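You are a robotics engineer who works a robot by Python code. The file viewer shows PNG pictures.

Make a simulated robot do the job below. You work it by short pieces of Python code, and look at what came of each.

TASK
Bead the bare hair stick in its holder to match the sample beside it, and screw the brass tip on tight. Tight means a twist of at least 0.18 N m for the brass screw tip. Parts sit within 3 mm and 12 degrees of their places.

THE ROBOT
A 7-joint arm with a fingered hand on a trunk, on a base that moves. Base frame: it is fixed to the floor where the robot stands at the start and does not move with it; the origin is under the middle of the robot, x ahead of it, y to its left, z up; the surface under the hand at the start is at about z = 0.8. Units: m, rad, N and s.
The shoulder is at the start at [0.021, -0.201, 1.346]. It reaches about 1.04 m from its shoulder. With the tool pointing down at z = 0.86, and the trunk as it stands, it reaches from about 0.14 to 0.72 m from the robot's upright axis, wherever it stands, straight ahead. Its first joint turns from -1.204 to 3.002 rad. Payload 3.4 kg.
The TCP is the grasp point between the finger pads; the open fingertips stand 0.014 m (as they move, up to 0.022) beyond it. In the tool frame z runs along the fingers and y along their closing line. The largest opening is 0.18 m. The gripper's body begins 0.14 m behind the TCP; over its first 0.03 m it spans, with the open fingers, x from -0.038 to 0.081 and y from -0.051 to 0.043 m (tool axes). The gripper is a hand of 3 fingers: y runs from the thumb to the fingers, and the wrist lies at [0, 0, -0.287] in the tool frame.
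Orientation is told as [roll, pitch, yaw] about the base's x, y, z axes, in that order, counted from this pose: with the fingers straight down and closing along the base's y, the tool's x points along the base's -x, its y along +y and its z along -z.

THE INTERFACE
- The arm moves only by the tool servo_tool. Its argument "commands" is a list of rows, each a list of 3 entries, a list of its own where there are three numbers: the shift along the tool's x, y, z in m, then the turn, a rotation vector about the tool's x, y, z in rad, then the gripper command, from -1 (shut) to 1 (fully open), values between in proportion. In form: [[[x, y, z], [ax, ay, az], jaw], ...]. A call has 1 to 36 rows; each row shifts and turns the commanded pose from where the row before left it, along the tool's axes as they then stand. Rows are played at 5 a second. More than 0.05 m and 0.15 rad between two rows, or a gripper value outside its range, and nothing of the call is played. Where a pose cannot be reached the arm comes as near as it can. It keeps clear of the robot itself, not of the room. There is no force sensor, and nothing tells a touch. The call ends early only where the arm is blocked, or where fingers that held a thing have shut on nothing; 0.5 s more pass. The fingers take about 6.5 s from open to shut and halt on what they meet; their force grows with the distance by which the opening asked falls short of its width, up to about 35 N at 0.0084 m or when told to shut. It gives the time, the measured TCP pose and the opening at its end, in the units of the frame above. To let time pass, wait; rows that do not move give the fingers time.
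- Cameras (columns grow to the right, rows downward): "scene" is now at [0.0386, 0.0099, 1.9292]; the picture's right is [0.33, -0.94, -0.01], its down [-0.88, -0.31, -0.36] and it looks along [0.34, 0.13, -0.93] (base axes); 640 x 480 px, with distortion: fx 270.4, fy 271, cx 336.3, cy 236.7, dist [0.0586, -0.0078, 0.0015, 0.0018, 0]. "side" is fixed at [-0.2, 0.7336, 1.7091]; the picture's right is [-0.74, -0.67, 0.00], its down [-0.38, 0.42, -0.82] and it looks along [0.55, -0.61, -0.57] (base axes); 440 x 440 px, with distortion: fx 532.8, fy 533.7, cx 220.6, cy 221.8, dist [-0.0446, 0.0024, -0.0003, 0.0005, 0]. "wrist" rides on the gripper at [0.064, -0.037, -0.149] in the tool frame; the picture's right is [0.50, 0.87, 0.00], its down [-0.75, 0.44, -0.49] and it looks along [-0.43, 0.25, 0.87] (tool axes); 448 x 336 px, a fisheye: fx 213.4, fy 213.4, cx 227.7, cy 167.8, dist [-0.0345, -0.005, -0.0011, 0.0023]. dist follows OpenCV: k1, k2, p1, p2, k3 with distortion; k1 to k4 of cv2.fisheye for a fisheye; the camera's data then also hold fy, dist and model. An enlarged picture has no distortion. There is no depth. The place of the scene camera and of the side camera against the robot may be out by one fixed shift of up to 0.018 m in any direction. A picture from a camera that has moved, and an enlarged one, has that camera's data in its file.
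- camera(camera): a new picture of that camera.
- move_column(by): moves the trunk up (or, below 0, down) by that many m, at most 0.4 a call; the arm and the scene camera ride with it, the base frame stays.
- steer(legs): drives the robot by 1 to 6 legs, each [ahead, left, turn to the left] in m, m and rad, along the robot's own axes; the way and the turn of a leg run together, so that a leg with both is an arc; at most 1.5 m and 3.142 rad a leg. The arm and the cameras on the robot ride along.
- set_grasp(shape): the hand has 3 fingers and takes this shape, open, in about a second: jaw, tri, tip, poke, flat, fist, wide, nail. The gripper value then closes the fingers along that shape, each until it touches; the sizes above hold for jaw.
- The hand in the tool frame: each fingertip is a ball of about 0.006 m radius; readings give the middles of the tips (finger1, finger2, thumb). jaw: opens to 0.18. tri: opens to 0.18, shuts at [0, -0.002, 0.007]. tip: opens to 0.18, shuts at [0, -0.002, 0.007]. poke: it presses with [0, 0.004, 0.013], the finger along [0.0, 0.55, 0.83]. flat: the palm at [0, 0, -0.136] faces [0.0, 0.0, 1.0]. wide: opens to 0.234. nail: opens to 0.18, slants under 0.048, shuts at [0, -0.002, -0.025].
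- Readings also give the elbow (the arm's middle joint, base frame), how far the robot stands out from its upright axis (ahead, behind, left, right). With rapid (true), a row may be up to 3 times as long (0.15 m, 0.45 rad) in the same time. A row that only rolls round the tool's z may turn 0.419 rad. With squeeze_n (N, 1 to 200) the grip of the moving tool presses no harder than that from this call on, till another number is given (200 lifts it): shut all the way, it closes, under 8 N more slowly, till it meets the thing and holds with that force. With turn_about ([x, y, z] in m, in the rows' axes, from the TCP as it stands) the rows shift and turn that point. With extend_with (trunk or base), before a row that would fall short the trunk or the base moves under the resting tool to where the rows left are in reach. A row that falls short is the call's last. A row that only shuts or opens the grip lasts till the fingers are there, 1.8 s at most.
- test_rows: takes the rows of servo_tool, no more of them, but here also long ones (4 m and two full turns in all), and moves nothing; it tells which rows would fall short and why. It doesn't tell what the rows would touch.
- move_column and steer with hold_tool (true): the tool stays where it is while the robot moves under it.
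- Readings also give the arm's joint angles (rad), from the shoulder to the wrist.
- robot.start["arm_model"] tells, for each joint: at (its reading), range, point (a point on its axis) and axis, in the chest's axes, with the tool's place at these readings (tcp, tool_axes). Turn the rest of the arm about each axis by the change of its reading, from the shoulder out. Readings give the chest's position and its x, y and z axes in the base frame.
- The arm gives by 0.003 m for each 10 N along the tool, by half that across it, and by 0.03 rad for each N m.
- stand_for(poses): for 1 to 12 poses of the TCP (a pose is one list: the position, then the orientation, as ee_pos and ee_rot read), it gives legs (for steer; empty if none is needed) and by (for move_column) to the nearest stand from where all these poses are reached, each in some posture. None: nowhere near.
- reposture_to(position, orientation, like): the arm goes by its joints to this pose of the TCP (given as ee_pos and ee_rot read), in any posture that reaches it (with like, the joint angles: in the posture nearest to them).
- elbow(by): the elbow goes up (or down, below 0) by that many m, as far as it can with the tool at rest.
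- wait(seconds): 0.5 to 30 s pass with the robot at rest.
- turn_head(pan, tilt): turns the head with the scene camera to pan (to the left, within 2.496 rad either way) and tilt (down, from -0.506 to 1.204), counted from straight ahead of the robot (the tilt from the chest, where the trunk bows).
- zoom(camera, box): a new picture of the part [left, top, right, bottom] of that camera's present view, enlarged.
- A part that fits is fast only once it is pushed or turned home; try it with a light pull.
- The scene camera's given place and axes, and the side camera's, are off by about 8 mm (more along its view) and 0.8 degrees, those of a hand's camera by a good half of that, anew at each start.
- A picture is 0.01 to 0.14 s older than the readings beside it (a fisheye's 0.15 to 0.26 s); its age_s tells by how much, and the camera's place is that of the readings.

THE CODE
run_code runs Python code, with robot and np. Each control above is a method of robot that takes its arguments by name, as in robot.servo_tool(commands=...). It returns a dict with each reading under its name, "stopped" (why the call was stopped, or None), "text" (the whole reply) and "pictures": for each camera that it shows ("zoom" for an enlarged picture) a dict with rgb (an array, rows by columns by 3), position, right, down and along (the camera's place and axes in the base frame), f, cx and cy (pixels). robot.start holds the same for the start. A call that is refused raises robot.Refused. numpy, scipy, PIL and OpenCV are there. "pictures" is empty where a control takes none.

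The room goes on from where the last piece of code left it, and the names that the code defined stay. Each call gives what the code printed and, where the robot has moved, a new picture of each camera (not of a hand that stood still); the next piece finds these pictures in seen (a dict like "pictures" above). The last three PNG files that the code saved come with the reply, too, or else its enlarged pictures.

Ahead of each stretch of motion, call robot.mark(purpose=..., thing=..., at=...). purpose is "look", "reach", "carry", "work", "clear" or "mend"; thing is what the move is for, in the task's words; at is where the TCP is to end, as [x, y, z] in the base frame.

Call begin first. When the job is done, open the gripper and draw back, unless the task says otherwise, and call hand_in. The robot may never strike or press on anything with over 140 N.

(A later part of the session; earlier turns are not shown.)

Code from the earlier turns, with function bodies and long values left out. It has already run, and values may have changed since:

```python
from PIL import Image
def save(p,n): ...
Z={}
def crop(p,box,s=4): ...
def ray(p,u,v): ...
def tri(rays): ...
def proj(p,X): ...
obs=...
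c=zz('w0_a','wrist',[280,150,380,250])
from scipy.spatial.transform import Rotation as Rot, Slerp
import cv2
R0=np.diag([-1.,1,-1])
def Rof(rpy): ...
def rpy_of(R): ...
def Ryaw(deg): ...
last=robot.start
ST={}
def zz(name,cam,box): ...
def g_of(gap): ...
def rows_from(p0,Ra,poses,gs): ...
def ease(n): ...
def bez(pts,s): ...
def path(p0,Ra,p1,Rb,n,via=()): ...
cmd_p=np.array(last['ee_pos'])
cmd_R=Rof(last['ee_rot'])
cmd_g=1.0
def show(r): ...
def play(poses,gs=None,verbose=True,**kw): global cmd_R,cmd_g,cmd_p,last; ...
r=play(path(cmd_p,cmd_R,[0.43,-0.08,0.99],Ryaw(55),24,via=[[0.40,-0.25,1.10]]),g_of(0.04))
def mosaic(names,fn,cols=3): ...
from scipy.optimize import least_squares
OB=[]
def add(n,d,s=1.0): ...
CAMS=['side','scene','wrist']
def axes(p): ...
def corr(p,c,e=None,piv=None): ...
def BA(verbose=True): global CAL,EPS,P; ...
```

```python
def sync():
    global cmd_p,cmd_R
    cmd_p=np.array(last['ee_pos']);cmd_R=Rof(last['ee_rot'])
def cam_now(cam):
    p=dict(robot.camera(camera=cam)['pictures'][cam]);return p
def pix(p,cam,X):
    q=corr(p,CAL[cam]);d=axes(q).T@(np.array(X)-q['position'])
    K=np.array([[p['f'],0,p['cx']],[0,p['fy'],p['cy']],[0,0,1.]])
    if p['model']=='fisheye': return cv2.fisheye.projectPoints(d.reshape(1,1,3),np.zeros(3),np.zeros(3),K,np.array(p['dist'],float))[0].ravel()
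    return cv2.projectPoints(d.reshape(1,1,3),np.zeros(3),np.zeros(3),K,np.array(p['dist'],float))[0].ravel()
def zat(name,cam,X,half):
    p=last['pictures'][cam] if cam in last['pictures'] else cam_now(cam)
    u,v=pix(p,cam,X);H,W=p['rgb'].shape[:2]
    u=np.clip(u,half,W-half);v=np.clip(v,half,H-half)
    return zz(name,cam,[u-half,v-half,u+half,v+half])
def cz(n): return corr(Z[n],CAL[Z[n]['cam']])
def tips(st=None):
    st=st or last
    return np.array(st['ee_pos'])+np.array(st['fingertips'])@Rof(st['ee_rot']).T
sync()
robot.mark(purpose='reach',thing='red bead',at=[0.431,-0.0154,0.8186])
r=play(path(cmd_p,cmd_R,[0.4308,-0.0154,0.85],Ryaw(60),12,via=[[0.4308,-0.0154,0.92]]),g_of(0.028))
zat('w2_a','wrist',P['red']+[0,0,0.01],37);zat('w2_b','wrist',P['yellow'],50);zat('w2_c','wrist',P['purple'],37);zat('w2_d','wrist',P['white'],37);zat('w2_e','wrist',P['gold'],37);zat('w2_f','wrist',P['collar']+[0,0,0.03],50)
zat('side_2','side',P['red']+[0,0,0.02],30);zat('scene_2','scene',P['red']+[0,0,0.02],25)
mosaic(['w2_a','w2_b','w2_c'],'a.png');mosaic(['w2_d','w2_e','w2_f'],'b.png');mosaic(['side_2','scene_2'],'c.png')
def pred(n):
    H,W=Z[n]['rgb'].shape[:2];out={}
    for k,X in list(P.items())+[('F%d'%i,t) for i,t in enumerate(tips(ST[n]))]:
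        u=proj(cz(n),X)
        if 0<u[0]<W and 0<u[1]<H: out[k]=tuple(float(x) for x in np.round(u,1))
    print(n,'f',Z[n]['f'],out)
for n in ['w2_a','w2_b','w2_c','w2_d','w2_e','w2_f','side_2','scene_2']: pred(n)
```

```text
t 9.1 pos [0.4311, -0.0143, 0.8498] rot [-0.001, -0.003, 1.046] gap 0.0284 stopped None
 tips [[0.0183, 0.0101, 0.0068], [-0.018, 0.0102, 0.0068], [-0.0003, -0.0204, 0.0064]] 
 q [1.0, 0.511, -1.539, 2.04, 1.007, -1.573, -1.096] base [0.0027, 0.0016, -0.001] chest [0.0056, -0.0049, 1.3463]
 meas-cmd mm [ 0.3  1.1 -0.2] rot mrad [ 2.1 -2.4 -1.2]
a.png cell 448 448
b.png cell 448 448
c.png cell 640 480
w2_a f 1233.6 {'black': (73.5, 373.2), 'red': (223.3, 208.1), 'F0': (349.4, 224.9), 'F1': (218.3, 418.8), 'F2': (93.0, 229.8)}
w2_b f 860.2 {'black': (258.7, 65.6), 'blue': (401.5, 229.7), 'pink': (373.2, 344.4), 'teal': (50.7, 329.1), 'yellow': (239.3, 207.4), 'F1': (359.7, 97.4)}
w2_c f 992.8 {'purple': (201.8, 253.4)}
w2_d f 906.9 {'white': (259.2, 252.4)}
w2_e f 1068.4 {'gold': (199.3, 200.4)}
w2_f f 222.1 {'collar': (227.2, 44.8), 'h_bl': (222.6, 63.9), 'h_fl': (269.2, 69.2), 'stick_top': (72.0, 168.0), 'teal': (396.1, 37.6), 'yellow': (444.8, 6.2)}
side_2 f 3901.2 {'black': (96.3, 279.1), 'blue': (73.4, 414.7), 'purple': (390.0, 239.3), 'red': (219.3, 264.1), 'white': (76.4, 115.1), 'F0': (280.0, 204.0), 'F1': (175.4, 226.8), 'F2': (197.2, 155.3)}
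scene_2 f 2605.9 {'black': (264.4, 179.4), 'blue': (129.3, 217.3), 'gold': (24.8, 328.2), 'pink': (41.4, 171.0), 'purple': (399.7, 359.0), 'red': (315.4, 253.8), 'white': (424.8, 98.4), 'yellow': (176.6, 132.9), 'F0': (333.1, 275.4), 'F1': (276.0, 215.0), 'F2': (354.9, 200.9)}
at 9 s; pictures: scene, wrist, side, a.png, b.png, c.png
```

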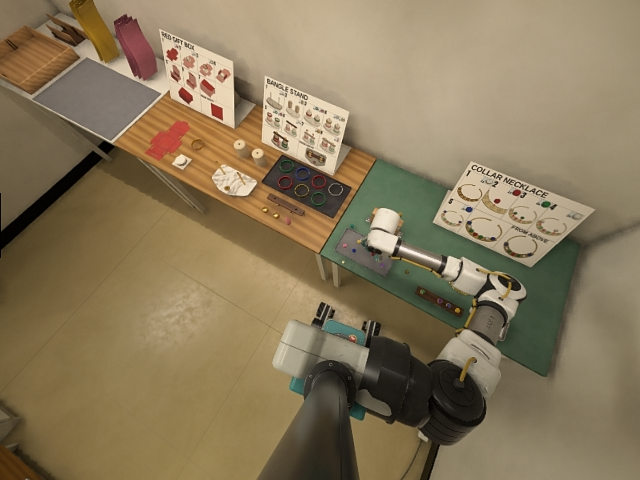

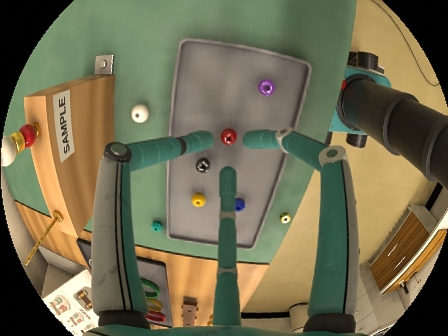

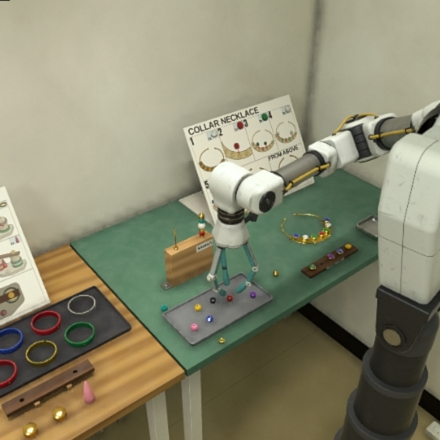

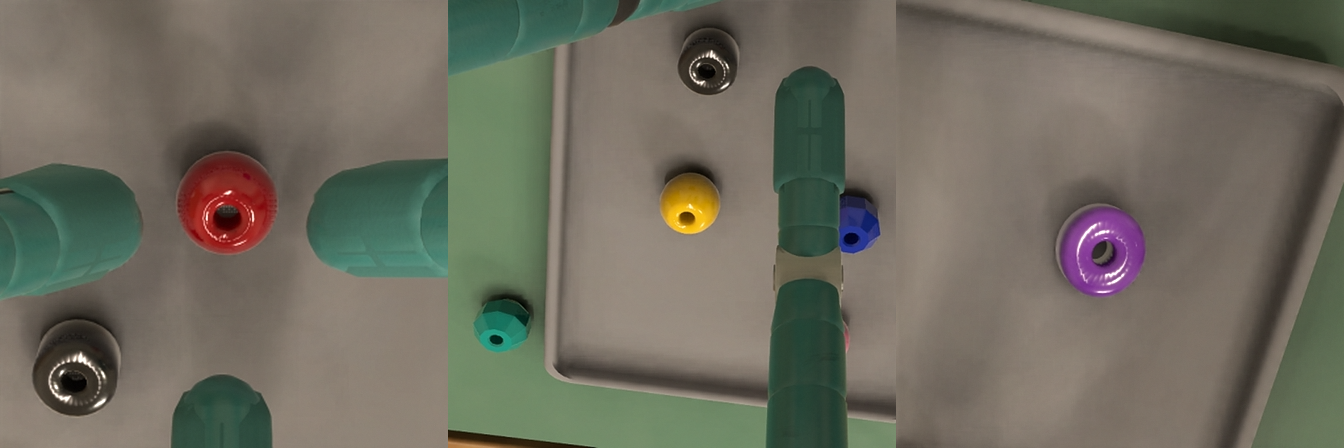

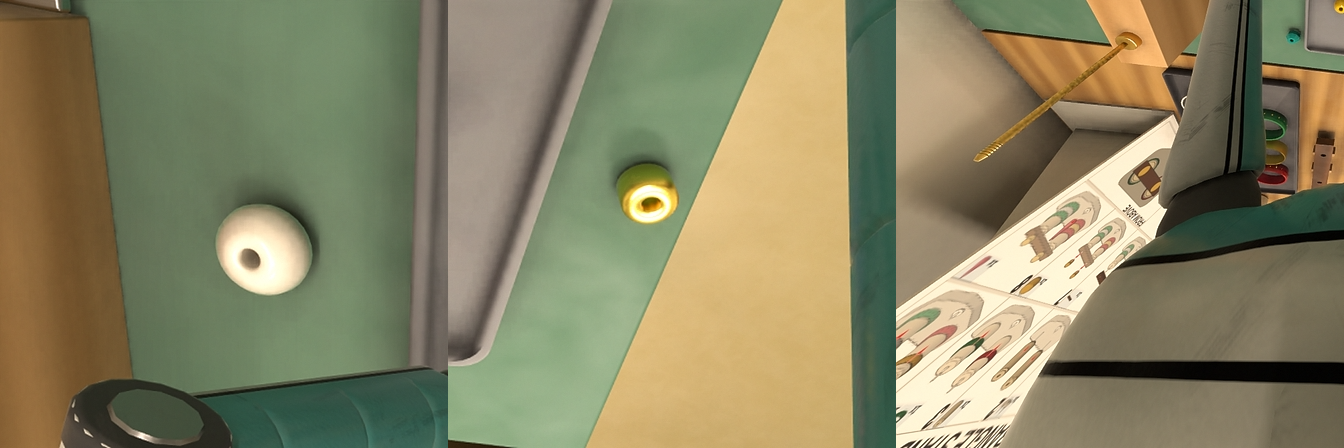

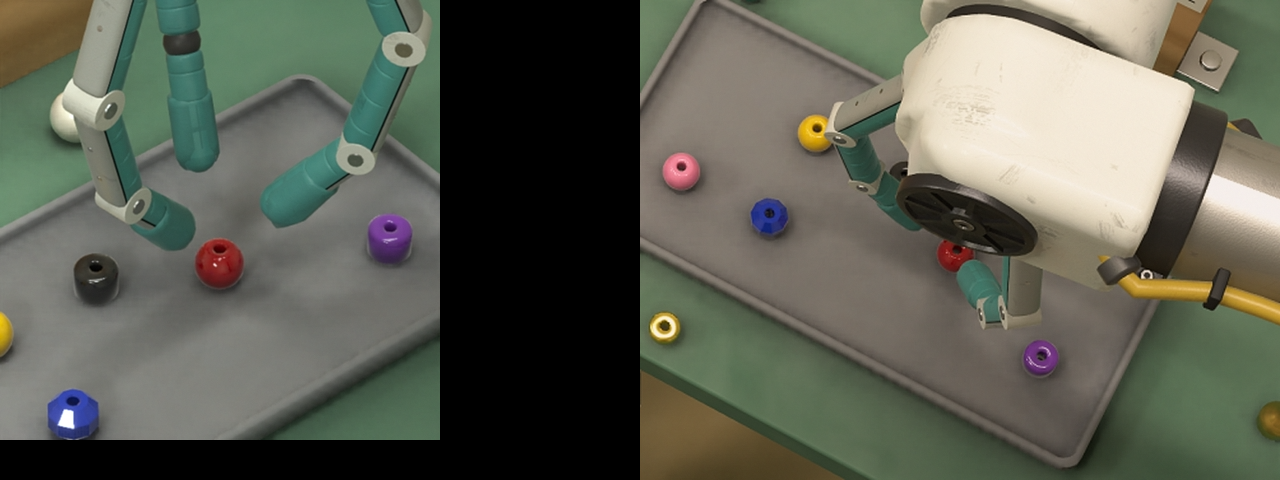

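```python
for n in ['w0_a','w1_a','w2_a']:
    st=ST[n];R=Rof(st['ee_rot']);print(R.T@(Z[n]['position']-st['ee_pos']),R.T@Z[n]['along'],R.T@Z[n]['right'])
add('w2_a',{'red':(227,202),'black':(76.5,368)})
add('w2_b',{'yellow':(241.5,203),'teal':(54,324)})
add('w2_c',{'purple':(204.5,249)})
add('w2_d',{'white':(264.5,249.5)})
add('w2_e',{'gold':(198.5,193)})
add('w2_f',{'collar':(231,43),'h_fl':(272,66)})
add('w2_f',{'stick_top':(79,160)},2)
add('w2_a',{'F0':(349,222),'F2':(100,224),'F1':(221,417)},4)
add('side_2',{'F0':(279,207),'F1':(177,232),'F2':(198,154)},3)
import inspect
src='''
def BA(verbose=True,sp=0.0003,sr=0.002):
    global CAL,P,EPS
    cnt={}
    for o in OB: cnt[o[1]]=cnt.get(o[1],0)+1
    ob=[o for o in OB if o[1][0]=='F' or cnt[o[1]]>1]
    names=sorted({o[1] for o in ob if o[1][0] not in 'F'})
    keys=sorted({ST[o[0]]['time'] for o in ob})
    def tp(st): return np.array(st['ee_pos']),toolR(st)
    X0=[]
    for k in names:
        rs=[]
        for o in ob:
            if o[1]==k:
                a,d=ray(cz(o[0]),o[2],o[3])
                if k[0]=='T':
                    p,R=tp(ST[o[0]]);a,d=R.T@(a-p),R.T@d
                rs.append((a,d))
        X0.append(tri(rs)[0])
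    x0=np.concatenate([np.concatenate([CAL[c] for c in CAMS]),np.zeros(6*len(keys)),np.ravel(X0)])
    def un(x): return dict(zip(CAMS,x[:18].reshape(3,6))),dict(zip(keys,x[18:18+6*len(keys)].reshape(-1,6))),dict(zip(names,x[18+6*len(keys):].reshape(-1,3)))
    TP={ST[o[0]]['time']:tp(ST[o[0]]) for o in ob}
    def f(x):
        C,E,X=un(x);res=[];cache={}
        TT={t:(TP[t][0]+E[t][:3],Rot.from_rotvec(E[t][3:]).as_matrix()@TP[t][1]) for t in keys}
        for n,k,u,v,s in ob:
            st=ST[n];cam=Z[n]['cam'];t=st['time']
            if n not in cache: cache[n]=corr(Z[n],C[cam],E[t] if cam=='wrist' else None,TP[t][0])
            Xk=TT[t][0]+TT[t][1]@np.array(st['fingertips'][int(k[1])]) if k[0]=='F' else (TT[t][0]+TT[t][1]@X[k] if k[0]=='T' else X[k])
            res+=list((proj(cache[n],Xk)-[u,v])/s)
        for cam in CAMS:
            a,b=(0.004,0.007) if cam=='wrist' else (0.012,0.012)
            res+=list(C[cam][:3]/a)+list(C[cam][3:]/b)
        for k in keys: res+=list(E[k][:3]/sp)+list(E[k][3:]/sr)
        return np.array(res)
    s=least_squares(f,x0,loss='soft_l1',f_scale=2.0,x_scale=0.001,max_nfev=25)
    CAL,EPS,P=un(s.x);res=f(s.x)
    sd=np.sqrt(np.diag(np.linalg.pinv(s.jac.T@s.jac)));Cs,_,Ps=un(sd)
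    if verbose:
        for c in CAMS: print(c,np.round(CAL[c]*1000,2),'+-',np.round(Cs[c]*1000,2))
        for k in keys[-5:]: print(k,np.round(EPS[k]*1000,2))
        for k in names:
            if not k.startswith('g_'): print(k,P[k],np.round(Ps[k]*1000,2))
        for i,o in enumerate(ob):
            if np.abs(res[2*i:2*i+2]).max()>1.8: print('res',o,res[2*i:2*i+2]*o[4])
        print('rms',np.sqrt(np.mean(res[:2*len(ob)]**2)))
'''
exec(src)
AW=np.mean([Rof(ST[n]['ee_rot']).T@axes(Z[n]) for n in ['w0_a','w1_a','w2_a']],0);AW=Rot.from_matrix(AW).as_matrix()
def toolR(st):
    if 'wrist' in st['pictures']: return Rot.from_matrix(axes(st['pictures']['wrist'])@AW.T).as_matrix()
    return Rof(st['ee_rot'])
BA()
```

```text
[ 0.0642 -0.0389 -0.1478] [-0.4297  0.2465  0.8687] [0.4997 0.8662 0.0014]
[ 0.0637 -0.0378 -0.1484] [-0.4259  0.2455  0.8708] [ 0.4984  0.867  -0.0007]
[ 0.0642 -0.0374 -0.1485] [-0.4243  0.2466  0.8713] [ 0.499   0.8666 -0.0022]
side [  4.38 -14.08   9.51  -1.25   7.11  -2.31] +- [4.21 4.17 2.28 3.18 3.21 1.9 ]
scene [15.48 -2.33  0.83  2.22 -9.86 -0.84] +- [3.53 3.92 1.79 3.32 3.18 2.11]
wrist [-0.19  3.71 -5.8  10.11 -1.83 -8.37] +- [0.48 0.54 0.54 2.54 2.05 2.96]
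0.0 [-0.02 -0.02  0.1  -0.29  1.06  1.74]
6.2 [-0.14 -0.03 -0.46 -1.28  0.28 -0.96]
9.1 [ 0.15  0.07  0.29  1.41 -1.18 -0.24]
black [0.4575 0.0162 0.8101] [0.45 0.5  0.76]
blue [0.4195 0.0682 0.8114] [0.53 0.56 0.83]
collar [0.5817 0.0156 0.9085] [0.54 0.59 0.81]
gold [0.3568 0.096  0.8049] [0.53 0.55 0.79]
h_bl [0.6002 0.0375 0.9048] [0.66 0.67 0.97]
h_br [ 0.5781 -0.09    0.9052] [0.55 0.53 0.83]
h_fl [0.5711 0.0423 0.9049] [0.55 0.6  0.82]
h_fr [ 0.5491 -0.085   0.9054] [0.49 0.48 0.77]
pink [0.427  0.1127 0.812 ] [0.57 0.61 0.86]
purple [ 0.397  -0.065   0.8101] [0.44 0.4  0.73]
red [ 0.4308 -0.0158  0.8115] [0.43 0.45 0.73]
sample_top [ 0.5686 -0.0633  0.9805] [0.63 0.59 0.86]
stick_top [0.5815 0.0158 0.9674] [0.63 0.61 0.85]
teal [0.5283 0.1126 0.8067] [0.59 0.7  0.92]
tip_top [ 0.4056 -0.1702  0.8199] [0.59 0.49 0.86]
white [ 0.52   -0.0414  0.8086] [0.56 0.53 0.88]
yellow [0.4651 0.0606 0.8115] [0.49 0.56 0.79]
res ('side_2', 'F1', 177, 232, 3) [-2.358 -5.853]
rms 0.5020106721222168
at 9 s; pictures: none, as the robot has not moved
```

```python
A0=axes(Z['w0_a']);print(R0.T@A0)
tl=np.radians(29.5);al=np.array([-np.sin(tl)*np.cos(np.pi/6),np.sin(tl)*0.5,np.cos(tl)]);ri=np.array([0.5,np.cos(np.pi/6),0])
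AW=np.stack([ri,np.cross(al,ri),al],1);PW=np.array([0.0642,-0.0371,-0.1486])
def tool(st=None):
    st=st or last
    p=st['pictures']['wrist'];R=Rot.from_matrix(axes(p)@AW.T).as_matrix();return p['position']-R@PW,R
for n in ['w0_a','w1_a','w2_a']:
    p,R=tool(ST[n]);print(p,rpy_of(R),ST[n]['ee_pos'],ST[n]['ee_rot'])
    print('   ',Z[n]['position'],ST[n]['pictures']['wrist']['position'],Z[n]['along'],ST[n]['pictures']['wrist']['along'])
c=robot.camera(camera='wrist');print(c['text']);print(c.keys())
```

```text
[[ 0.4997 -0.7541 -0.4262]
 [ 0.8662  0.4346  0.2465]
 [-0.0006 -0.4924  0.8704]]
[ 0.3623 -0.5292  1.1342] [ 0.0005  0.0004 -0.0004] [0.3617, -0.5275, 1.1347] [0.0, 0.004, 0.0]
    [ 0.2981 -0.5664  1.2828] [ 0.2981 -0.5664  1.2828] [ 0.4262  0.2465 -0.8704] [ 0.4262  0.2465 -0.8704]
Traceback (most recent call last):
  File "code13", line 8, in <module>
    p,R=tool(ST[n]);print(p,rpy_of(R),ST[n]['ee_pos'],ST[n]['ee_rot'])
        ~~~~^^^^^^^
  File "code13", line 6, in tool
    p=st['pictures']['wrist'];R=Rot.from_matrix(axes(p)@AW.T).as_matrix();return p['position']-R@PW,R
      ~~~~~~~~~~~~~~^^^^^^^^^
KeyError: 'wrist'
at 9 s; pictures: none, as the robot has not moved
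```

```python
WP={ST[n]['time']:Z[n] for n in ['w0_a','w1_a','w2_a']}
def tool(st=None):
    st=st or last
    if st['time'] not in WP:
        assert st is last
        WP[st['time']]=cam_now('wrist')
    p=WP[st['time']];R=Rot.from_matrix(axes(p)@AW.T).as_matrix();return p['position']-R@PW,R
for n in ['w0_a','w1_a','w2_a']:
    p,R=tool(ST[n]);print(p,rpy_of(R),ST[n]['ee_pos'],ST[n]['ee_rot'])
# chain of commands if the commanded pose persists
pt,Rt=tool(ST['w0_a'])
for a,(tp_,tR) in [('w0_a',([0.43,-0.08,0.99],Ryaw(55))),('w1_a',([0.4308,-0.0154,0.85],Ryaw(60)))]:
    pa,Ra=np.array(ST[a]['ee_pos']),Rof(ST[a]['ee_rot'])
    d=Ra.T@(np.array(tp_)-pa);dR=Ra.T@tR
    pt,Rt=pt+Rt@d,Rt@dR;print('persist',pt,rpy_of(Rt))
    p1,R1=tool(ST[a]);print('from true',p1+R1@d,rpy_of(R1@dR))
c=robot.camera(camera='wrist');print(c['text']);print(c.keys());print({k:v for k,v in c['pictures']['wrist'].items() if k!='rgb'})
```

```text
[ 0.3623 -0.5292  1.1342] [ 0.0005  0.0004 -0.0004] [0.3617, -0.5275, 1.1347] [0.0, 0.004, 0.0]
[ 0.4296 -0.0797  0.9919] [-0.0018  0.0022  0.957 ] [0.4287, -0.0795, 0.9922] [-0.002, 0.001, 0.959]
[ 0.4311 -0.0147  0.8495] [-0.0001 -0.0002  1.0449] [0.4311, -0.0143, 0.8498] [-0.001, -0.003, 1.046]
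persist [ 0.4313 -0.0817  0.99  ] [-0.0027 -0.0025  0.9596]
from true [ 0.4313 -0.0817  0.99  ] [-0.0027 -0.0025  0.9596]
persist [ 0.4337 -0.0172  0.8479] [-0.001  -0.0034  1.0478]
from true [ 0.4317 -0.0157  0.8496] [0.0003 0.0012 1.0452]
taken
dict_keys(['stopped', 'text', 'taken', 'pictures'])
{'position': array([ 0.4309, -0.0889,  0.9981]), 'right': array([-1.    ,  0.0023, -0.0002]), 'down': array([0.002 , 0.8703, 0.4926]), 'along': array([ 0.0013,  0.4926, -0.8703]), 'f': 213.4, 'cx': 227.7, 'cy': 167.8, 'fy': 213.4, 'dist': array([-0.0345, -0.005 , -0.0011,  0.0023]), 'model': 'fisheye', 'age_s': 0.21}
at 9 s; pictures: none, as the robot has not moved
```

```python
src=src.replace("def tp(st): return np.array(st['ee_pos']),toolR(st)","tp=tool");exec(src)
BA(sp=0.0001,sr=0.0003)
def tips(st=None):
    st=st or last;p,R=tool(st)
    return p+np.array(st['fingertips'])@R.T
def sync():
    global cmd_p,cmd_R
    cmd_p,cmd_R=tool()
```

```text
side [ -0.78 -13.64   7.98  -0.97  10.79  -5.37] +- [3.1  3.76 1.99 2.85 2.35 1.53]
scene [13.37 -6.4  -0.08 -1.34 -7.8  -0.26] +- [3.17 3.24 1.51 2.76 2.81 1.29]
wrist [-0.66  3.98 -5.83 14.12 -1.03 -5.7 ] +- [0.35 0.37 0.52 1.29 1.07 1.62]
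0.0 [ 0.   -0.01  0.02 -0.02  0.02  0.06]
6.2 [-0.04 -0.01 -0.08 -0.06  0.05 -0.05]
9.1 [ 0.04  0.02  0.06  0.07 -0.04 -0.01]
black [0.4577 0.0157 0.8092] [0.34 0.4  0.67]
blue [0.4196 0.0679 0.8105] [0.43 0.46 0.74]
collar [0.5824 0.0153 0.9074] [0.45 0.48 0.67]
gold [0.3569 0.0957 0.804 ] [0.38 0.44 0.67]
h_bl [0.601  0.0371 0.9036] [0.58 0.56 0.81]
h_br [ 0.5787 -0.0907  0.9043] [0.48 0.44 0.73]
h_fl [0.5718 0.042  0.9038] [0.45 0.49 0.67]
h_fr [ 0.5497 -0.0856  0.9047] [0.42 0.41 0.68]
pink [0.4272 0.1124 0.811 ] [0.44 0.49 0.76]
purple [ 0.397  -0.0656  0.8097] [0.31 0.31 0.67]
red [ 0.4309 -0.0164  0.8108] [0.32 0.35 0.66]
sample_top [ 0.5695 -0.0636  0.9797] [0.57 0.52 0.77]
stick_top [0.5825 0.0156 0.9664] [0.52 0.51 0.7 ]
teal [0.5288 0.1121 0.8052] [0.45 0.56 0.72]
tip_top [ 0.4055 -0.171   0.8198] [0.44 0.43 0.81]
white [ 0.5202 -0.0421  0.8076] [0.46 0.41 0.78]
yellow [0.4654 0.0601 0.8104] [0.37 0.45 0.67]
res ('side_hand0', 'F2', 273, 298, 3) [0.5362 6.6921]
res ('side_2', 'F1', 177, 232, 3) [-1.3418 -5.8201]
rms 0.5633602886189581
at 9 s; pictures: none, as the robot has not moved
```

```python
src=src.replace("for k in keys: res+=list(E[k][:3]/sp)+list(E[k][3:]/sr)",
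"""for k in keys:
            res+=list(E[k][:3]/sp)+list(E[k][3:]/sr)+list((E[k][:3]-DD[k][:3])/sp)+list((E[k][3:]-DD[k][3:])/sr)
        for k in ['h_bl','h_br','h_fr']: res.append((X[k][2]-X['h_fl'][2])/0.0001)
        res+=list((X['stick_top'][:2]-X['collar'][:2])/0.0002)""")
src=src.replace("    def f(x):\n","""    DD={ST[o[0]]['time']:np.concatenate([np.array(ST[o[0]]['ee_pos'])-tp(ST[o[0]])[0],Rot.from_matrix(Rof(ST[o[0]]['ee_rot'])@tp(ST[o[0]])[1].T).as_rotvec()]) for o in ob}
    def f(x):\n""").replace("sp=0.0003,sr=0.002","sp=0.0005,sr=0.0015")
exec(src);BA()
def tool2(st=None):
    st=st or last;p,R=tool(st)
    if st['time'] in EPS:
        e=EPS[st['time']]
    else:
        e=0.5*np.concatenate([np.array(st['ee_pos'])-p,Rot.from_matrix(Rof(st['ee_rot'])@R.T).as_rotvec()])
    return p+e[:3],Rot.from_rotvec(e[3:]).as_matrix()@R
p,R=tool2();print(p,rpy_of(R),'bead in tool',R.T@(P['red']-p))
```

```text
side [  5.04 -14.47   9.25  -1.36   6.59  -1.13] +- [3.57 3.6  2.39 2.74 2.72 1.71]
scene [ 16.78  -1.67   0.29   3.11 -10.92  -0.35] +- [3.12 3.49 1.86 2.95 2.8  1.85]
wrist [-0.05  3.1  -5.9   9.04 -4.08 -8.42] +- [0.43 0.47 0.54 2.03 1.69 2.48]
0.0 [-0.32  0.84  0.35 -0.37  2.08  0.93]
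6.2 [-0.56 -0.06 -0.33 -0.05 -0.45  0.24]
9.1 [ 0.13  0.4   0.51  1.44 -1.28  0.61]
black [0.4578 0.0163 0.8102] [0.46 0.51 0.76]
blue [0.4198 0.0683 0.8115] [0.54 0.57 0.82]
collar [0.5819 0.0155 0.9089] [0.56 0.58 0.77]
gold [0.3571 0.0961 0.805 ] [0.53 0.57 0.78]
h_bl [0.6003 0.0375 0.9053] [0.61 0.64 0.73]
h_br [ 0.5783 -0.0902  0.9053] [0.53 0.53 0.73]
h_fl [0.5712 0.0423 0.9053] [0.57 0.61 0.73]
h_fr [ 0.5494 -0.0852  0.9053] [0.49 0.49 0.72]
pink [0.4273 0.1128 0.8123] [0.58 0.62 0.84]
purple [ 0.3973 -0.065   0.8101] [0.43 0.41 0.74]
red [ 0.4311 -0.0158  0.8115] [0.43 0.46 0.74]
sample_top [ 0.5688 -0.0635  0.9806] [0.64 0.59 0.81]
stick_top [0.5818 0.0156 0.9677] [0.57 0.58 0.73]
teal [0.5286 0.1126 0.8071] [0.6  0.7  0.87]
tip_top [ 0.4059 -0.1703  0.8197] [0.54 0.5  0.84]
white [ 0.5203 -0.0414  0.8087] [0.55 0.53 0.86]
yellow [0.4655 0.0606 0.8117] [0.5  0.57 0.78]
rms 0.4923079513787127
[ 0.4312 -0.0143  0.85  ] [-0.0004 -0.0021  1.0455] bead in tool [ 0.0015 -0.0007  0.0385]
at 9 s; pictures: none, as the robot has not moved
```

```python
def sync():
    global cmd_p,cmd_R
    cmd_p,cmd_R=tool2()
def tips(st=None):
    st=st or last;p,R=tool2(st)
    return p+np.array(st['fingertips'])@R.T
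def cz(n):
    st=ST[n]
    if Z[n]['cam']!='wrist': return corr(Z[n],CAL[Z[n]['cam']])
    p,R=tool(st);p2,R2=tool2(st)
    return corr(Z[n],CAL['wrist'],np.concatenate([p2-p,Rot.from_matrix(R2@R.T).as_rotvec()]),p)
def show(r):
    print('t',r['time'],'pos',r['ee_pos'],'rot',r['ee_rot'],'gap',r['finger_gap'],'stopped',r['stopped'])
    print(' tips',r['fingertips'],'\n q',r['joint angles'],'chest',r['chest position'])
    p,R=tool(r);print(' by cam',p,rpy_of(R));p,R=tool2(r)
    print(' meas-cmd mm',np.round((p-cmd_p)*1000,2),'rot mrad',np.round(Rot.from_matrix(R@cmd_R.T).as_rotvec()*1000,1))
sync()
r=play(path(cmd_p,cmd_R,[0.4311,-0.0158,0.8184],Ryaw(60),6))
zat('w3_a','wrist',P['red'],37);zat('side_3','side',P['red'],25);zat('w3_b','wrist',P['yellow'],50);zat('w3_c','wrist',P['purple'],37);zat('w3_d','wrist',P['white'],37);zat('w3_e','wrist',P['gold'],37)
mosaic(['w3_a','side_3'],'a.png');mosaic(['w3_b','w3_c','w3_d','w3_e'],'b.png',2)
for n in ['w3_a','side_3','w3_b','w3_c','w3_d','w3_e']: pred(n)
```

```text
t 10.5 pos [0.4306, -0.0166, 0.8184] rot [-0.001, -0.003, 1.046] gap 0.0284 stopped None
 tips [[0.0183, 0.0101, 0.0068], [-0.018, 0.0102, 0.0068], [-0.0003, -0.0204, 0.0064]] 
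 q [0.962, 0.504, -1.569, 1.988, 0.956, -1.524, -1.117] chest [0.0055, -0.0049, 1.3463]
 by cam [ 0.4299 -0.0166  0.819 ] [ 0.0006 -0.0016  1.0466]
 meas-cmd mm [-0.87 -0.8   0.31] rot mrad [ 1.9 -1.3 -0.9]
a.png cell 448 448
b.png cell 448 448
w3_a f 1249.0 {'black': (54.9, 410.9), 'red': (226.6, 229.0), 'F0': (362.9, 155.4), 'F1': (230.5, 351.0), 'F2': (104.4, 160.2)}
side_3 f 4681.5 {'black': (71.7, 237.1), 'blue': (44.6, 400.0), 'purple': (424.8, 189.4), 'red': (219.9, 219.3), 'white': (48.1, 40.5), 'F0': (297.8, 228.4), 'F1': (174.3, 256.1), 'F2': (199.7, 169.9)}
w3_b f 815.3 {'black': (264.5, 54.3), 'blue': (417.2, 220.4), 'pink': (387.4, 333.6), 'teal': (50.7, 315.0), 'yellow': (245.4, 197.8), 'F1': (379.1, 15.2)}
w3_c f 1014.3 {'purple': (203.4, 252.3)}
w3_d f 862.3 {'white': (263.0, 251.0)}
w3_e f 994.2 {'gold': (197.6, 195.1)}
at 11 s; pictures: scene, wrist, side, a.png, b.png
```

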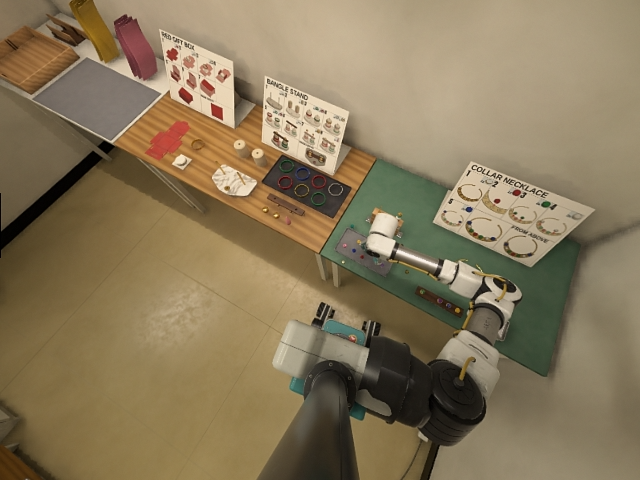

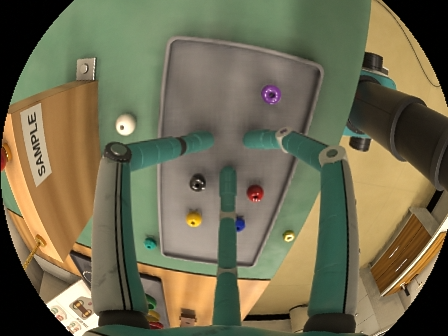

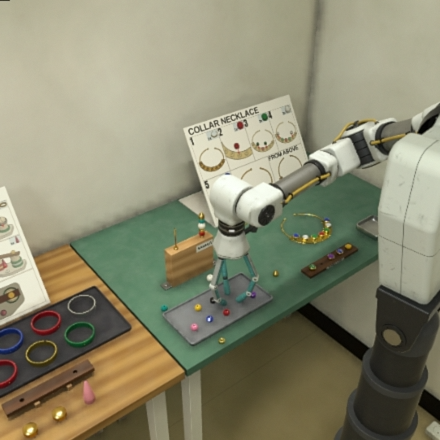

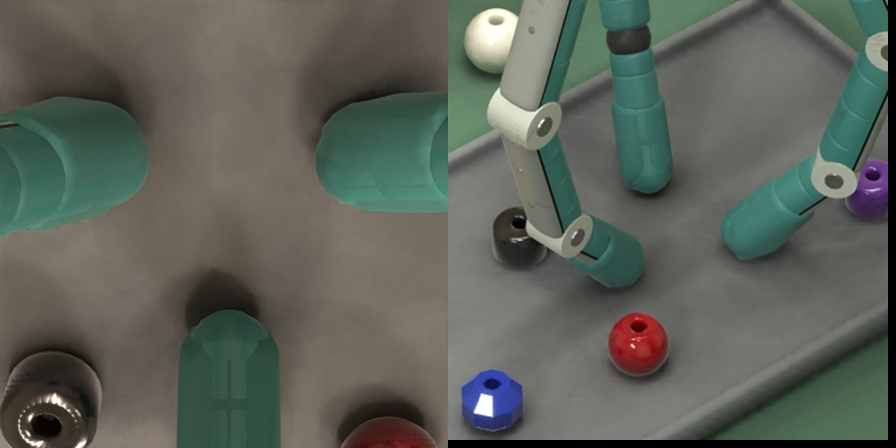

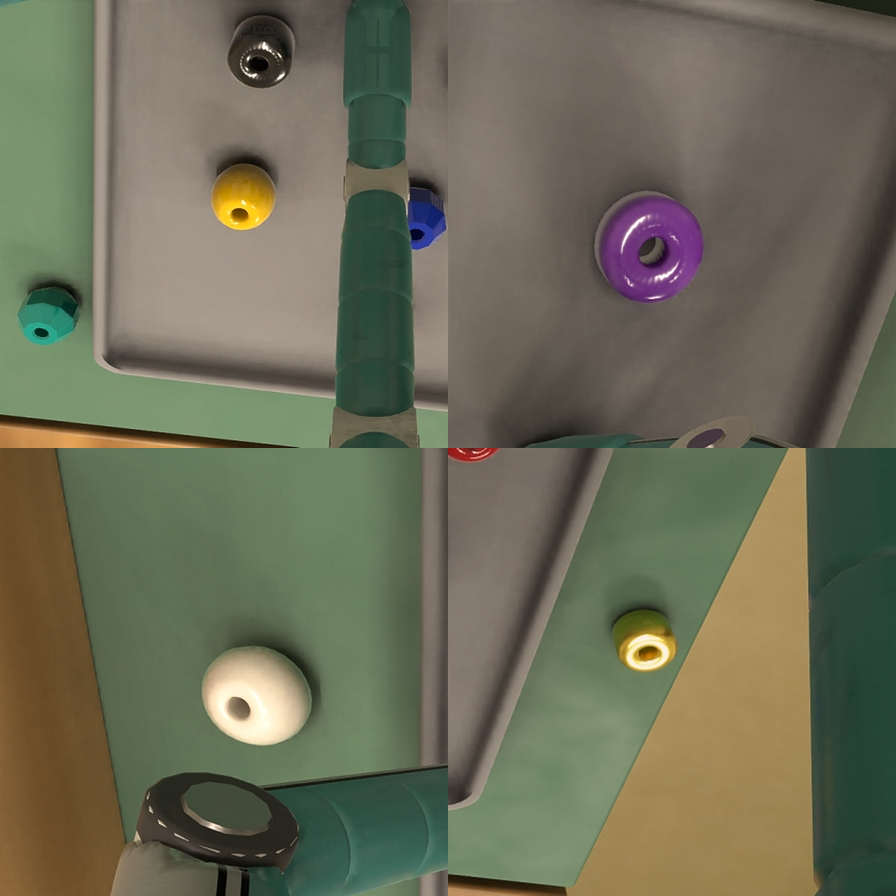

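```python
o,d=ray(cz('side_3'),190.5,344);X=o+d*(0.8115-o[2])/d[2];print(X)
zat('w3_f','wrist',X,37);zat('scene_3','scene',X,25);zat('side_3b','side',X,25)
mosaic(['w3_f','side_3b','scene_3'],'a.png')
for n in ['w3_f','side_3b','scene_3']: pred(n);print(proj(cz(n),X))
```

```text
[0.4048 0.0262 0.8115]
a.png cell 640 480
w3_f f 1210.2 {'blue': (117.7, 404.0), 'F1': (61.2, 99.5)}
[216.2259 215.619 ]
side_3b f 4673.9 {'black': (100.5, 113.1), 'blue': (73.4, 275.9), 'red': (248.4, 95.4), 'F0': (326.3, 104.5), 'F1': (203.0, 132.2), 'F2': (228.3, 46.1)}
[219.3368 219.8246]
scene_3 f 2605.9 {'black': (376.5, 142.6), 'blue': (241.4, 180.6), 'gold': (137.5, 291.2), 'pink': (153.6, 134.3), 'purple': (511.9, 322.3), 'red': (427.6, 217.2), 'white': (536.7, 61.9), 'yellow': (288.8, 96.1), 'F0': (440.3, 263.1), 'F1': (384.7, 204.1), 'F2': (461.6, 190.2)}
[320.1944 240.2539]
at 11 s; pictures: a.png
```

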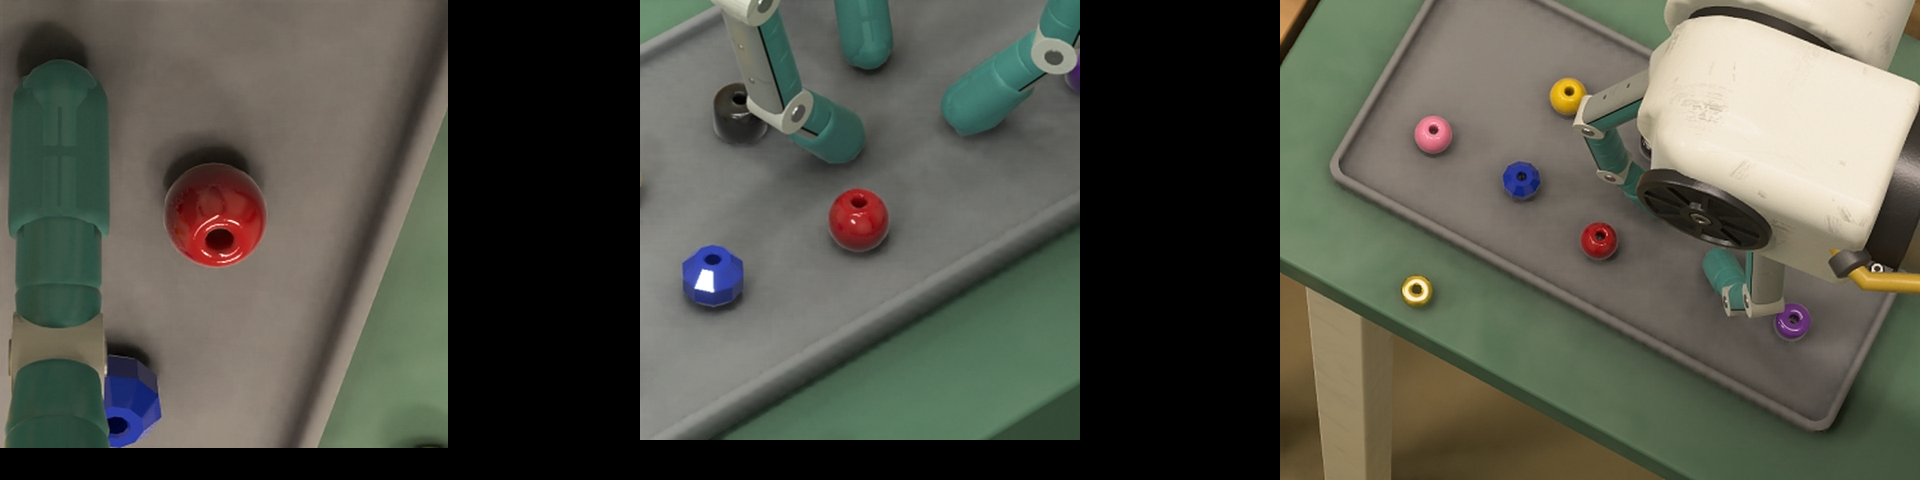

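```python
add('w3_f',{'red2':(215.5,215)});add('side_3b',{'red2':(218.5,220)});add('scene_3',{'red2':(319.5,241)})
add('w3_b',{'black':(261.5,52),'yellow':(243.5,196.5),'teal':(48.5,315.5)});add('w3_c',{'purple':(201,246.5)});add('w3_d',{'white':(256.5,247)});add('w3_e',{'gold':(196,192.5)})
BA(verbose=False);print(P['red2'],EPS[last['time']]*1000)
sync()
tg=P['red2']+[0,0,0.0069]
robot.mark(purpose='mend',thing='red bead',at=list(map(float,tg)))
r=play(path(cmd_p,cmd_R,tg,Ryaw(66),14,via=[cmd_p+[0,0,0.035],cmd_p+[0,0,0.035],tg+[0,0,0.035],tg+[0,0,0.035]]))
zat('w4_a','wrist',P['red2'],37);zat('side_4','side',P['red2'],25)
mosaic(['w4_a','side_4'],'a.png')
for n in ['w4_a','side_4']: pred(n)
```

```text
[0.4048 0.0262 0.8119] [ 0.0416  0.4808 -0.4915  0.3014 -0.473  -0.6067]
t 13.7 pos [0.4068, 0.0257, 0.8177] rot [0.0, 0.003, 1.155] gap 0.0284 stopped None
 tips [[0.0183, 0.0101, 0.0068], [-0.018, 0.0102, 0.0068], [-0.0003, -0.0204, 0.0064]] 
 q [0.963, 0.414, -1.609, 1.988, 0.942, -1.552, -1.133] chest [0.0054, -0.0045, 1.3463]
 by cam [0.4058 0.0257 0.8177] [-0.001   0.0029  1.1564]
 meas-cmd mm [ 1.53 -0.48 -1.1 ] rot mrad [-2.9  0.7  3.8]
a.png cell 448 448
w4_a f 1249.0 {'red2': (226.3, 228.8), 'F0': (346.3, 151.1), 'F1': (213.9, 347.0), 'F2': (87.6, 156.1)}
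side_4 f 4673.9 {'black': (101.5, 112.3), 'blue': (74.5, 275.0), 'red': (249.5, 94.6), 'red2': (220.3, 219.4), 'F0': (294.2, 222.9), 'F1': (172.3, 262.8), 'F2': (185.1, 169.3)}
at 14 s; pictures: scene, wrist, side, a.png
```

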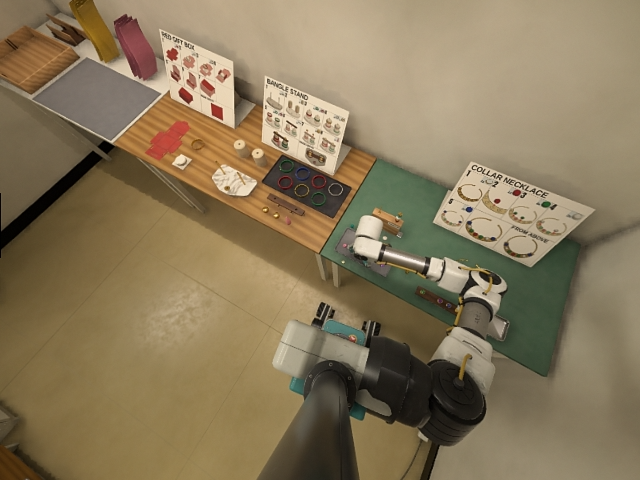

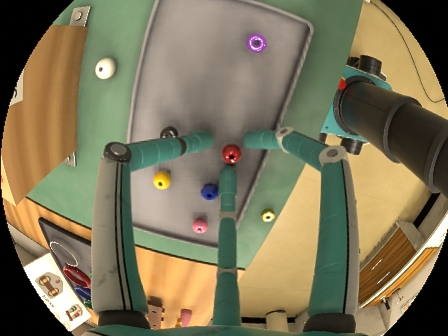

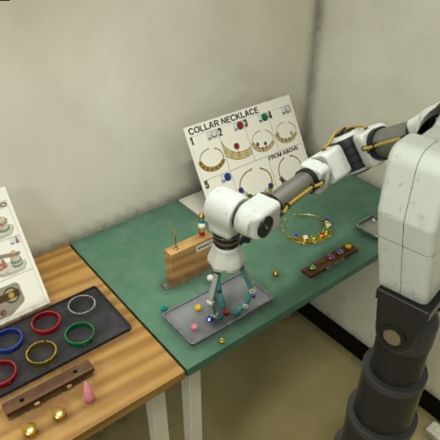

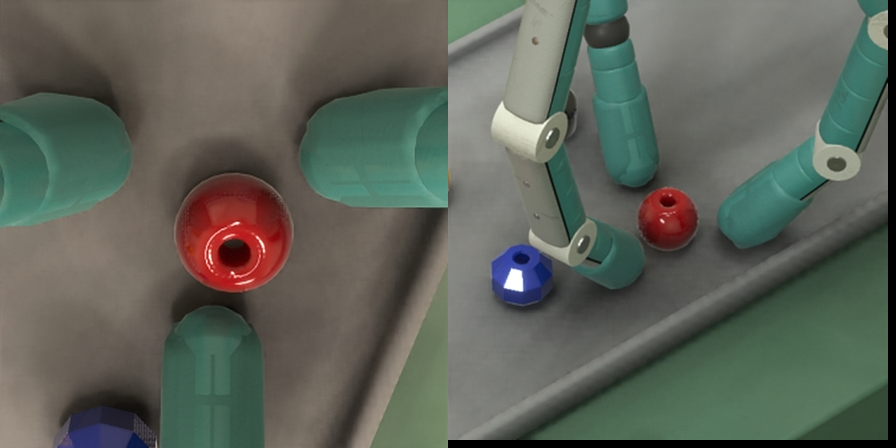

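```python
def tray_(n,u,v):
    o,d=ray(corr(Z[n],CAL['wrist']),u,v);p,R=tool(ST[n]);return R.T@(o-p),R.T@d
def intool(n,u,v,z):
    o,d=tray_(n,u,v);return o+d*(z-o[2])/d[2]
from scipy.ndimage import map_coordinates,gaussian_filter
def virt(n,X,half=0.014,N=280):
    c=cz(n);d=np.array(X)-c['position'];D=np.linalg.norm(d);d/=D
    r_=np.cross(c['down'],d);r_/=np.linalg.norm(r_);dn=np.cross(d,r_)
    v=dict(position=c['position'],right=r_,down=dn,along=d,f=N/2*D/half,cx=N/2,cy=N/2)
    uu,vv=np.meshgrid(np.arange(N),np.arange(N));dirs=d+r_*((uu-N/2)/v['f'])[...,None]+dn*((vv-N/2)/v['f'])[...,None]
    z=dirs@c['along'];mx=c['cx']+c['f']*(dirs@c['right'])/z;my=c['cy']+c['f']*(dirs@c['down'])/z
    v['rgb']=cv2.remap(np.asarray(Z[n]['rgb']).astype('uint8'),mx.astype('float32'),my.astype('float32'),cv2.INTER_CUBIC);v['scale']=N/2/half;v['src']=n
    return v
def back(v,u,w):
    o,d=ray(v,u,w);return proj(cz(v['src']),o+d)
def silh(n,X,rad,circle=True,rng=(0.65,1.4)):
    v=virt(n,X);lab=gaussian_filter(cv2.cvtColor(v['rgb'],cv2.COLOR_RGB2LAB).astype(float),(1.2,1.2,0))
    c=np.array([v['cx'],v['cy']]);R=rad*v['scale'];rs_=np.random.RandomState(0)
    for it in range(2):
        th=np.linspace(0,2*np.pi,90,endpoint=False);rr=np.arange(R*rng[0],R*rng[1],0.5) if it==0 else np.arange(R*0.86,R*1.18,0.5)
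        xs=c[0]+np.cos(th)[:,None]*rr;ys=c[1]+np.sin(th)[:,None]*rr
        pr=np.stack([map_coordinates(lab[...,k],[ys,xs],order=1,mode='nearest') for k in range(3)],-1)
        g=np.linalg.norm(np.gradient(pr,axis=1),axis=2);j=g.argmax(1);pts=np.stack([xs[np.arange(90),j],ys[np.arange(90),j]],1)
        best=None
        def fit(q):
            s=np.linalg.lstsq(np.c_[2*q,np.ones(len(q))],(q**2).sum(1),rcond=None)[0];return s[:2],np.sqrt(max(s[2]+s[:2]@s[:2],0))
        tol=1.8 if circle else 7
        for _ in range(300):
            cc,r0=fit(pts[rs_.choice(90,3,replace=False)])
            if abs(r0/R-1)>0.15: continue
            inl=np.abs(np.linalg.norm(pts-cc,axis=1)-r0)<tol
            if best is None or inl.sum()>best.sum(): best=inl
        if best is None: return None
        c,r0=fit(pts[best])
    im=v['rgb'].copy();cv2.circle(im,(int(c[0]*16),int(c[1]*16)),int(r0*16),(0,255,255),1,cv2.LINE_AA,4)
    return dict(uv=back(v,*c),r=r0/v['scale'],n=int(best.sum()),im=Image.fromarray(im))
s=silh('w4_a',P['red2'],0.0083);print(s['uv'],s['r'],s['n'])
p,R=tool2();b=intool('w4_a',*s['uv'],p[2]-P['red2'][2]);print('bead in tool',b,'tips centre',np.mean(last['fingertips'],0))
ims=[s['im']]
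RAD=dict(red2=0.0083,white=0.0095,yellow=0.0085,pink=0.0085,purple=0.0085,black=0.0085,blue=0.0083,gold=0.0072,teal=0.0083)
for k in ['white','yellow','pink','purple','gold']:
    zat('w4_'+k,'wrist',P[k],37);t=silh('w4_'+k,P[k],RAD[k],k in('white','yellow','pink'));print(k,t['uv']-proj(cz('w4_'+k),P[k]),t['r'],t['n']);ims.append(t['im'])
    add('w4_'+k,{k:tuple(t['uv'])},1.0)
add('w4_a',{'red2':tuple(s['uv'])})
mosaic(ims,'a.png')
BA();p,R=tool2();print(p,rpy_of(R),R.T@(P['red2']-p))
```

```text
[233.911  232.3428] 0.008466533778096225 59
bead in tool [0.0002 0.0028 0.0058] tips centre [ 0.     -0.      0.0067]
white [6.0133 3.2948] 0.009455664969791312 90
yellow [7.8497 2.8264] 0.008475545865081171 88
pink [ 5.3198 -0.0942] 0.008464247686317008 71
purple [5.9051 3.2958] 0.007667106716737503 90
gold [5.3054 0.5086] 0.0070546109933001 90
a.png cell 280 280
side [  5.98 -14.15   9.    -1.07   5.99  -1.33] +- [3.46 3.39 2.12 2.57 2.61 1.59]
scene [ 16.77  -1.42   0.31   3.19 -10.81  -0.68] +- [3.07 3.42 1.71 2.87 2.72 1.8 ]
wrist [-0.06  3.18 -5.86  9.48 -4.03 -8.37] +- [0.41 0.44 0.52 1.82 1.51 2.4 ]
0.0 [-0.28  0.8   0.37 -0.37  1.89  0.89]
6.2 [-0.61 -0.15 -0.3  -0.16 -0.55  0.44]
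9.1 [ 0.05  0.2   0.56  1.29 -1.6   0.9 ]
10.5 [-0.25  0.62 -0.56  0.22 -0.45 -0.5 ]
13.7 [ 1.28 -0.27  0.15  0.28  0.42 -0.95]
black [0.4578 0.0161 0.8102] [0.39 0.43 0.67]
blue [0.4197 0.0681 0.8115] [0.48 0.49 0.74]
collar [0.5818 0.0154 0.9089] [0.51 0.52 0.72]
gold [0.357  0.0958 0.8048] [0.44 0.48 0.66]
h_bl [0.6002 0.0374 0.9053] [0.56 0.58 0.68]
h_br [ 0.5782 -0.0903  0.9053] [0.48 0.49 0.68]
h_fl [0.5711 0.0422 0.9053] [0.51 0.54 0.67]
h_fr [ 0.5494 -0.0853  0.9054] [0.44 0.46 0.67]
pink [0.4273 0.1125 0.812 ] [0.46 0.52 0.68]
purple [ 0.3972 -0.0653  0.8101] [0.36 0.34 0.66]
red [ 0.431  -0.016   0.8115] [0.37 0.39 0.67]
red2 [0.4044 0.0264 0.8118] [0.37 0.41 0.65]
sample_top [ 0.5687 -0.0636  0.9807] [0.61 0.56 0.79]
stick_top [0.5817 0.0154 0.9677] [0.53 0.53 0.69]
teal [0.5285 0.1125 0.8072] [0.52 0.6  0.76]
tip_top [ 0.4059 -0.1705  0.8198] [0.5  0.46 0.79]
white [ 0.5204 -0.0416  0.8086] [0.48 0.44 0.75]
yellow [0.4653 0.0605 0.8117] [0.41 0.47 0.67]
rms 0.49391013358415914
[0.4071 0.0255 0.8178] [-0.0005  0.0028  1.1554] [0.0002 0.0029 0.0061]
at 14 s; pictures: a.png
```

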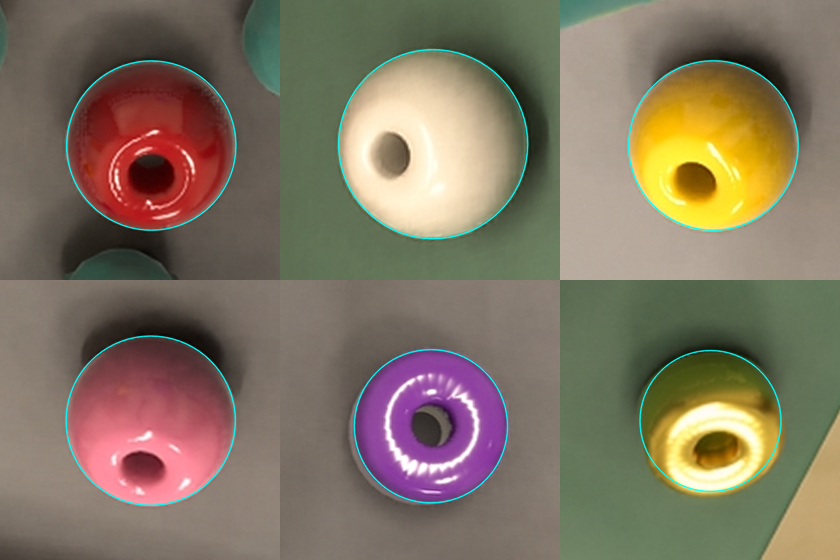

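```python
OB[:]=[o for o in OB if o[0] not in('w4_gold','w4_purple')]
sync()
robot.mark(purpose='reach',thing='red bead',at=[0.4044,0.0264,0.8185])
r=play(path(cmd_p,cmd_R,cmd_p+cmd_R@np.array([0.0002,0.0028,-0.0006]),cmd_R,3),g_of(0.0225),squeeze_n=5)
zat('w5_a','wrist',P['red2'],37);zat('side_5','side',P['red2'],25)
s=silh('w5_a',P['red2'],0.0085);print(s['uv'],s['r'],s['n'])
p,R=tool2();b=intool('w5_a',*s['uv'],p[2]-P['red2'][2]);print('bead in tool',b,'tips centre',np.mean(last['fingertips'],0))
mosaic(['w5_a','side_5',s['im']],'a.png')
```

```text
t 14.9 pos [0.4048, 0.0287, 0.8197] rot [0.0, 0.005, 1.155] gap 0.0215 stopped None
 tips [[0.0158, 0.0091, 0.008], [-0.0162, 0.0087, 0.0084], [0.0003, -0.0183, 0.0078]] 
 q [0.963, 0.412, -1.611, 1.995, 0.941, -1.555, -1.126] chest [0.005, -0.004, 1.3463]
 by cam [0.4023 0.0277 0.8186] [0.     0.0047 1.1559]
 meas-cmd mm [-0.92  1.76  0.73] rot mrad [-1.6  1.3  0. ]
[219.5011 221.7222] 0.008325251606332264 57
bead in tool [ 0.0006 -0.0034  0.0074] tips centre [-0.     -0.0002  0.0081]
a.png cell 448 448
at 15 s; pictures: scene, wrist, side, a.png
```

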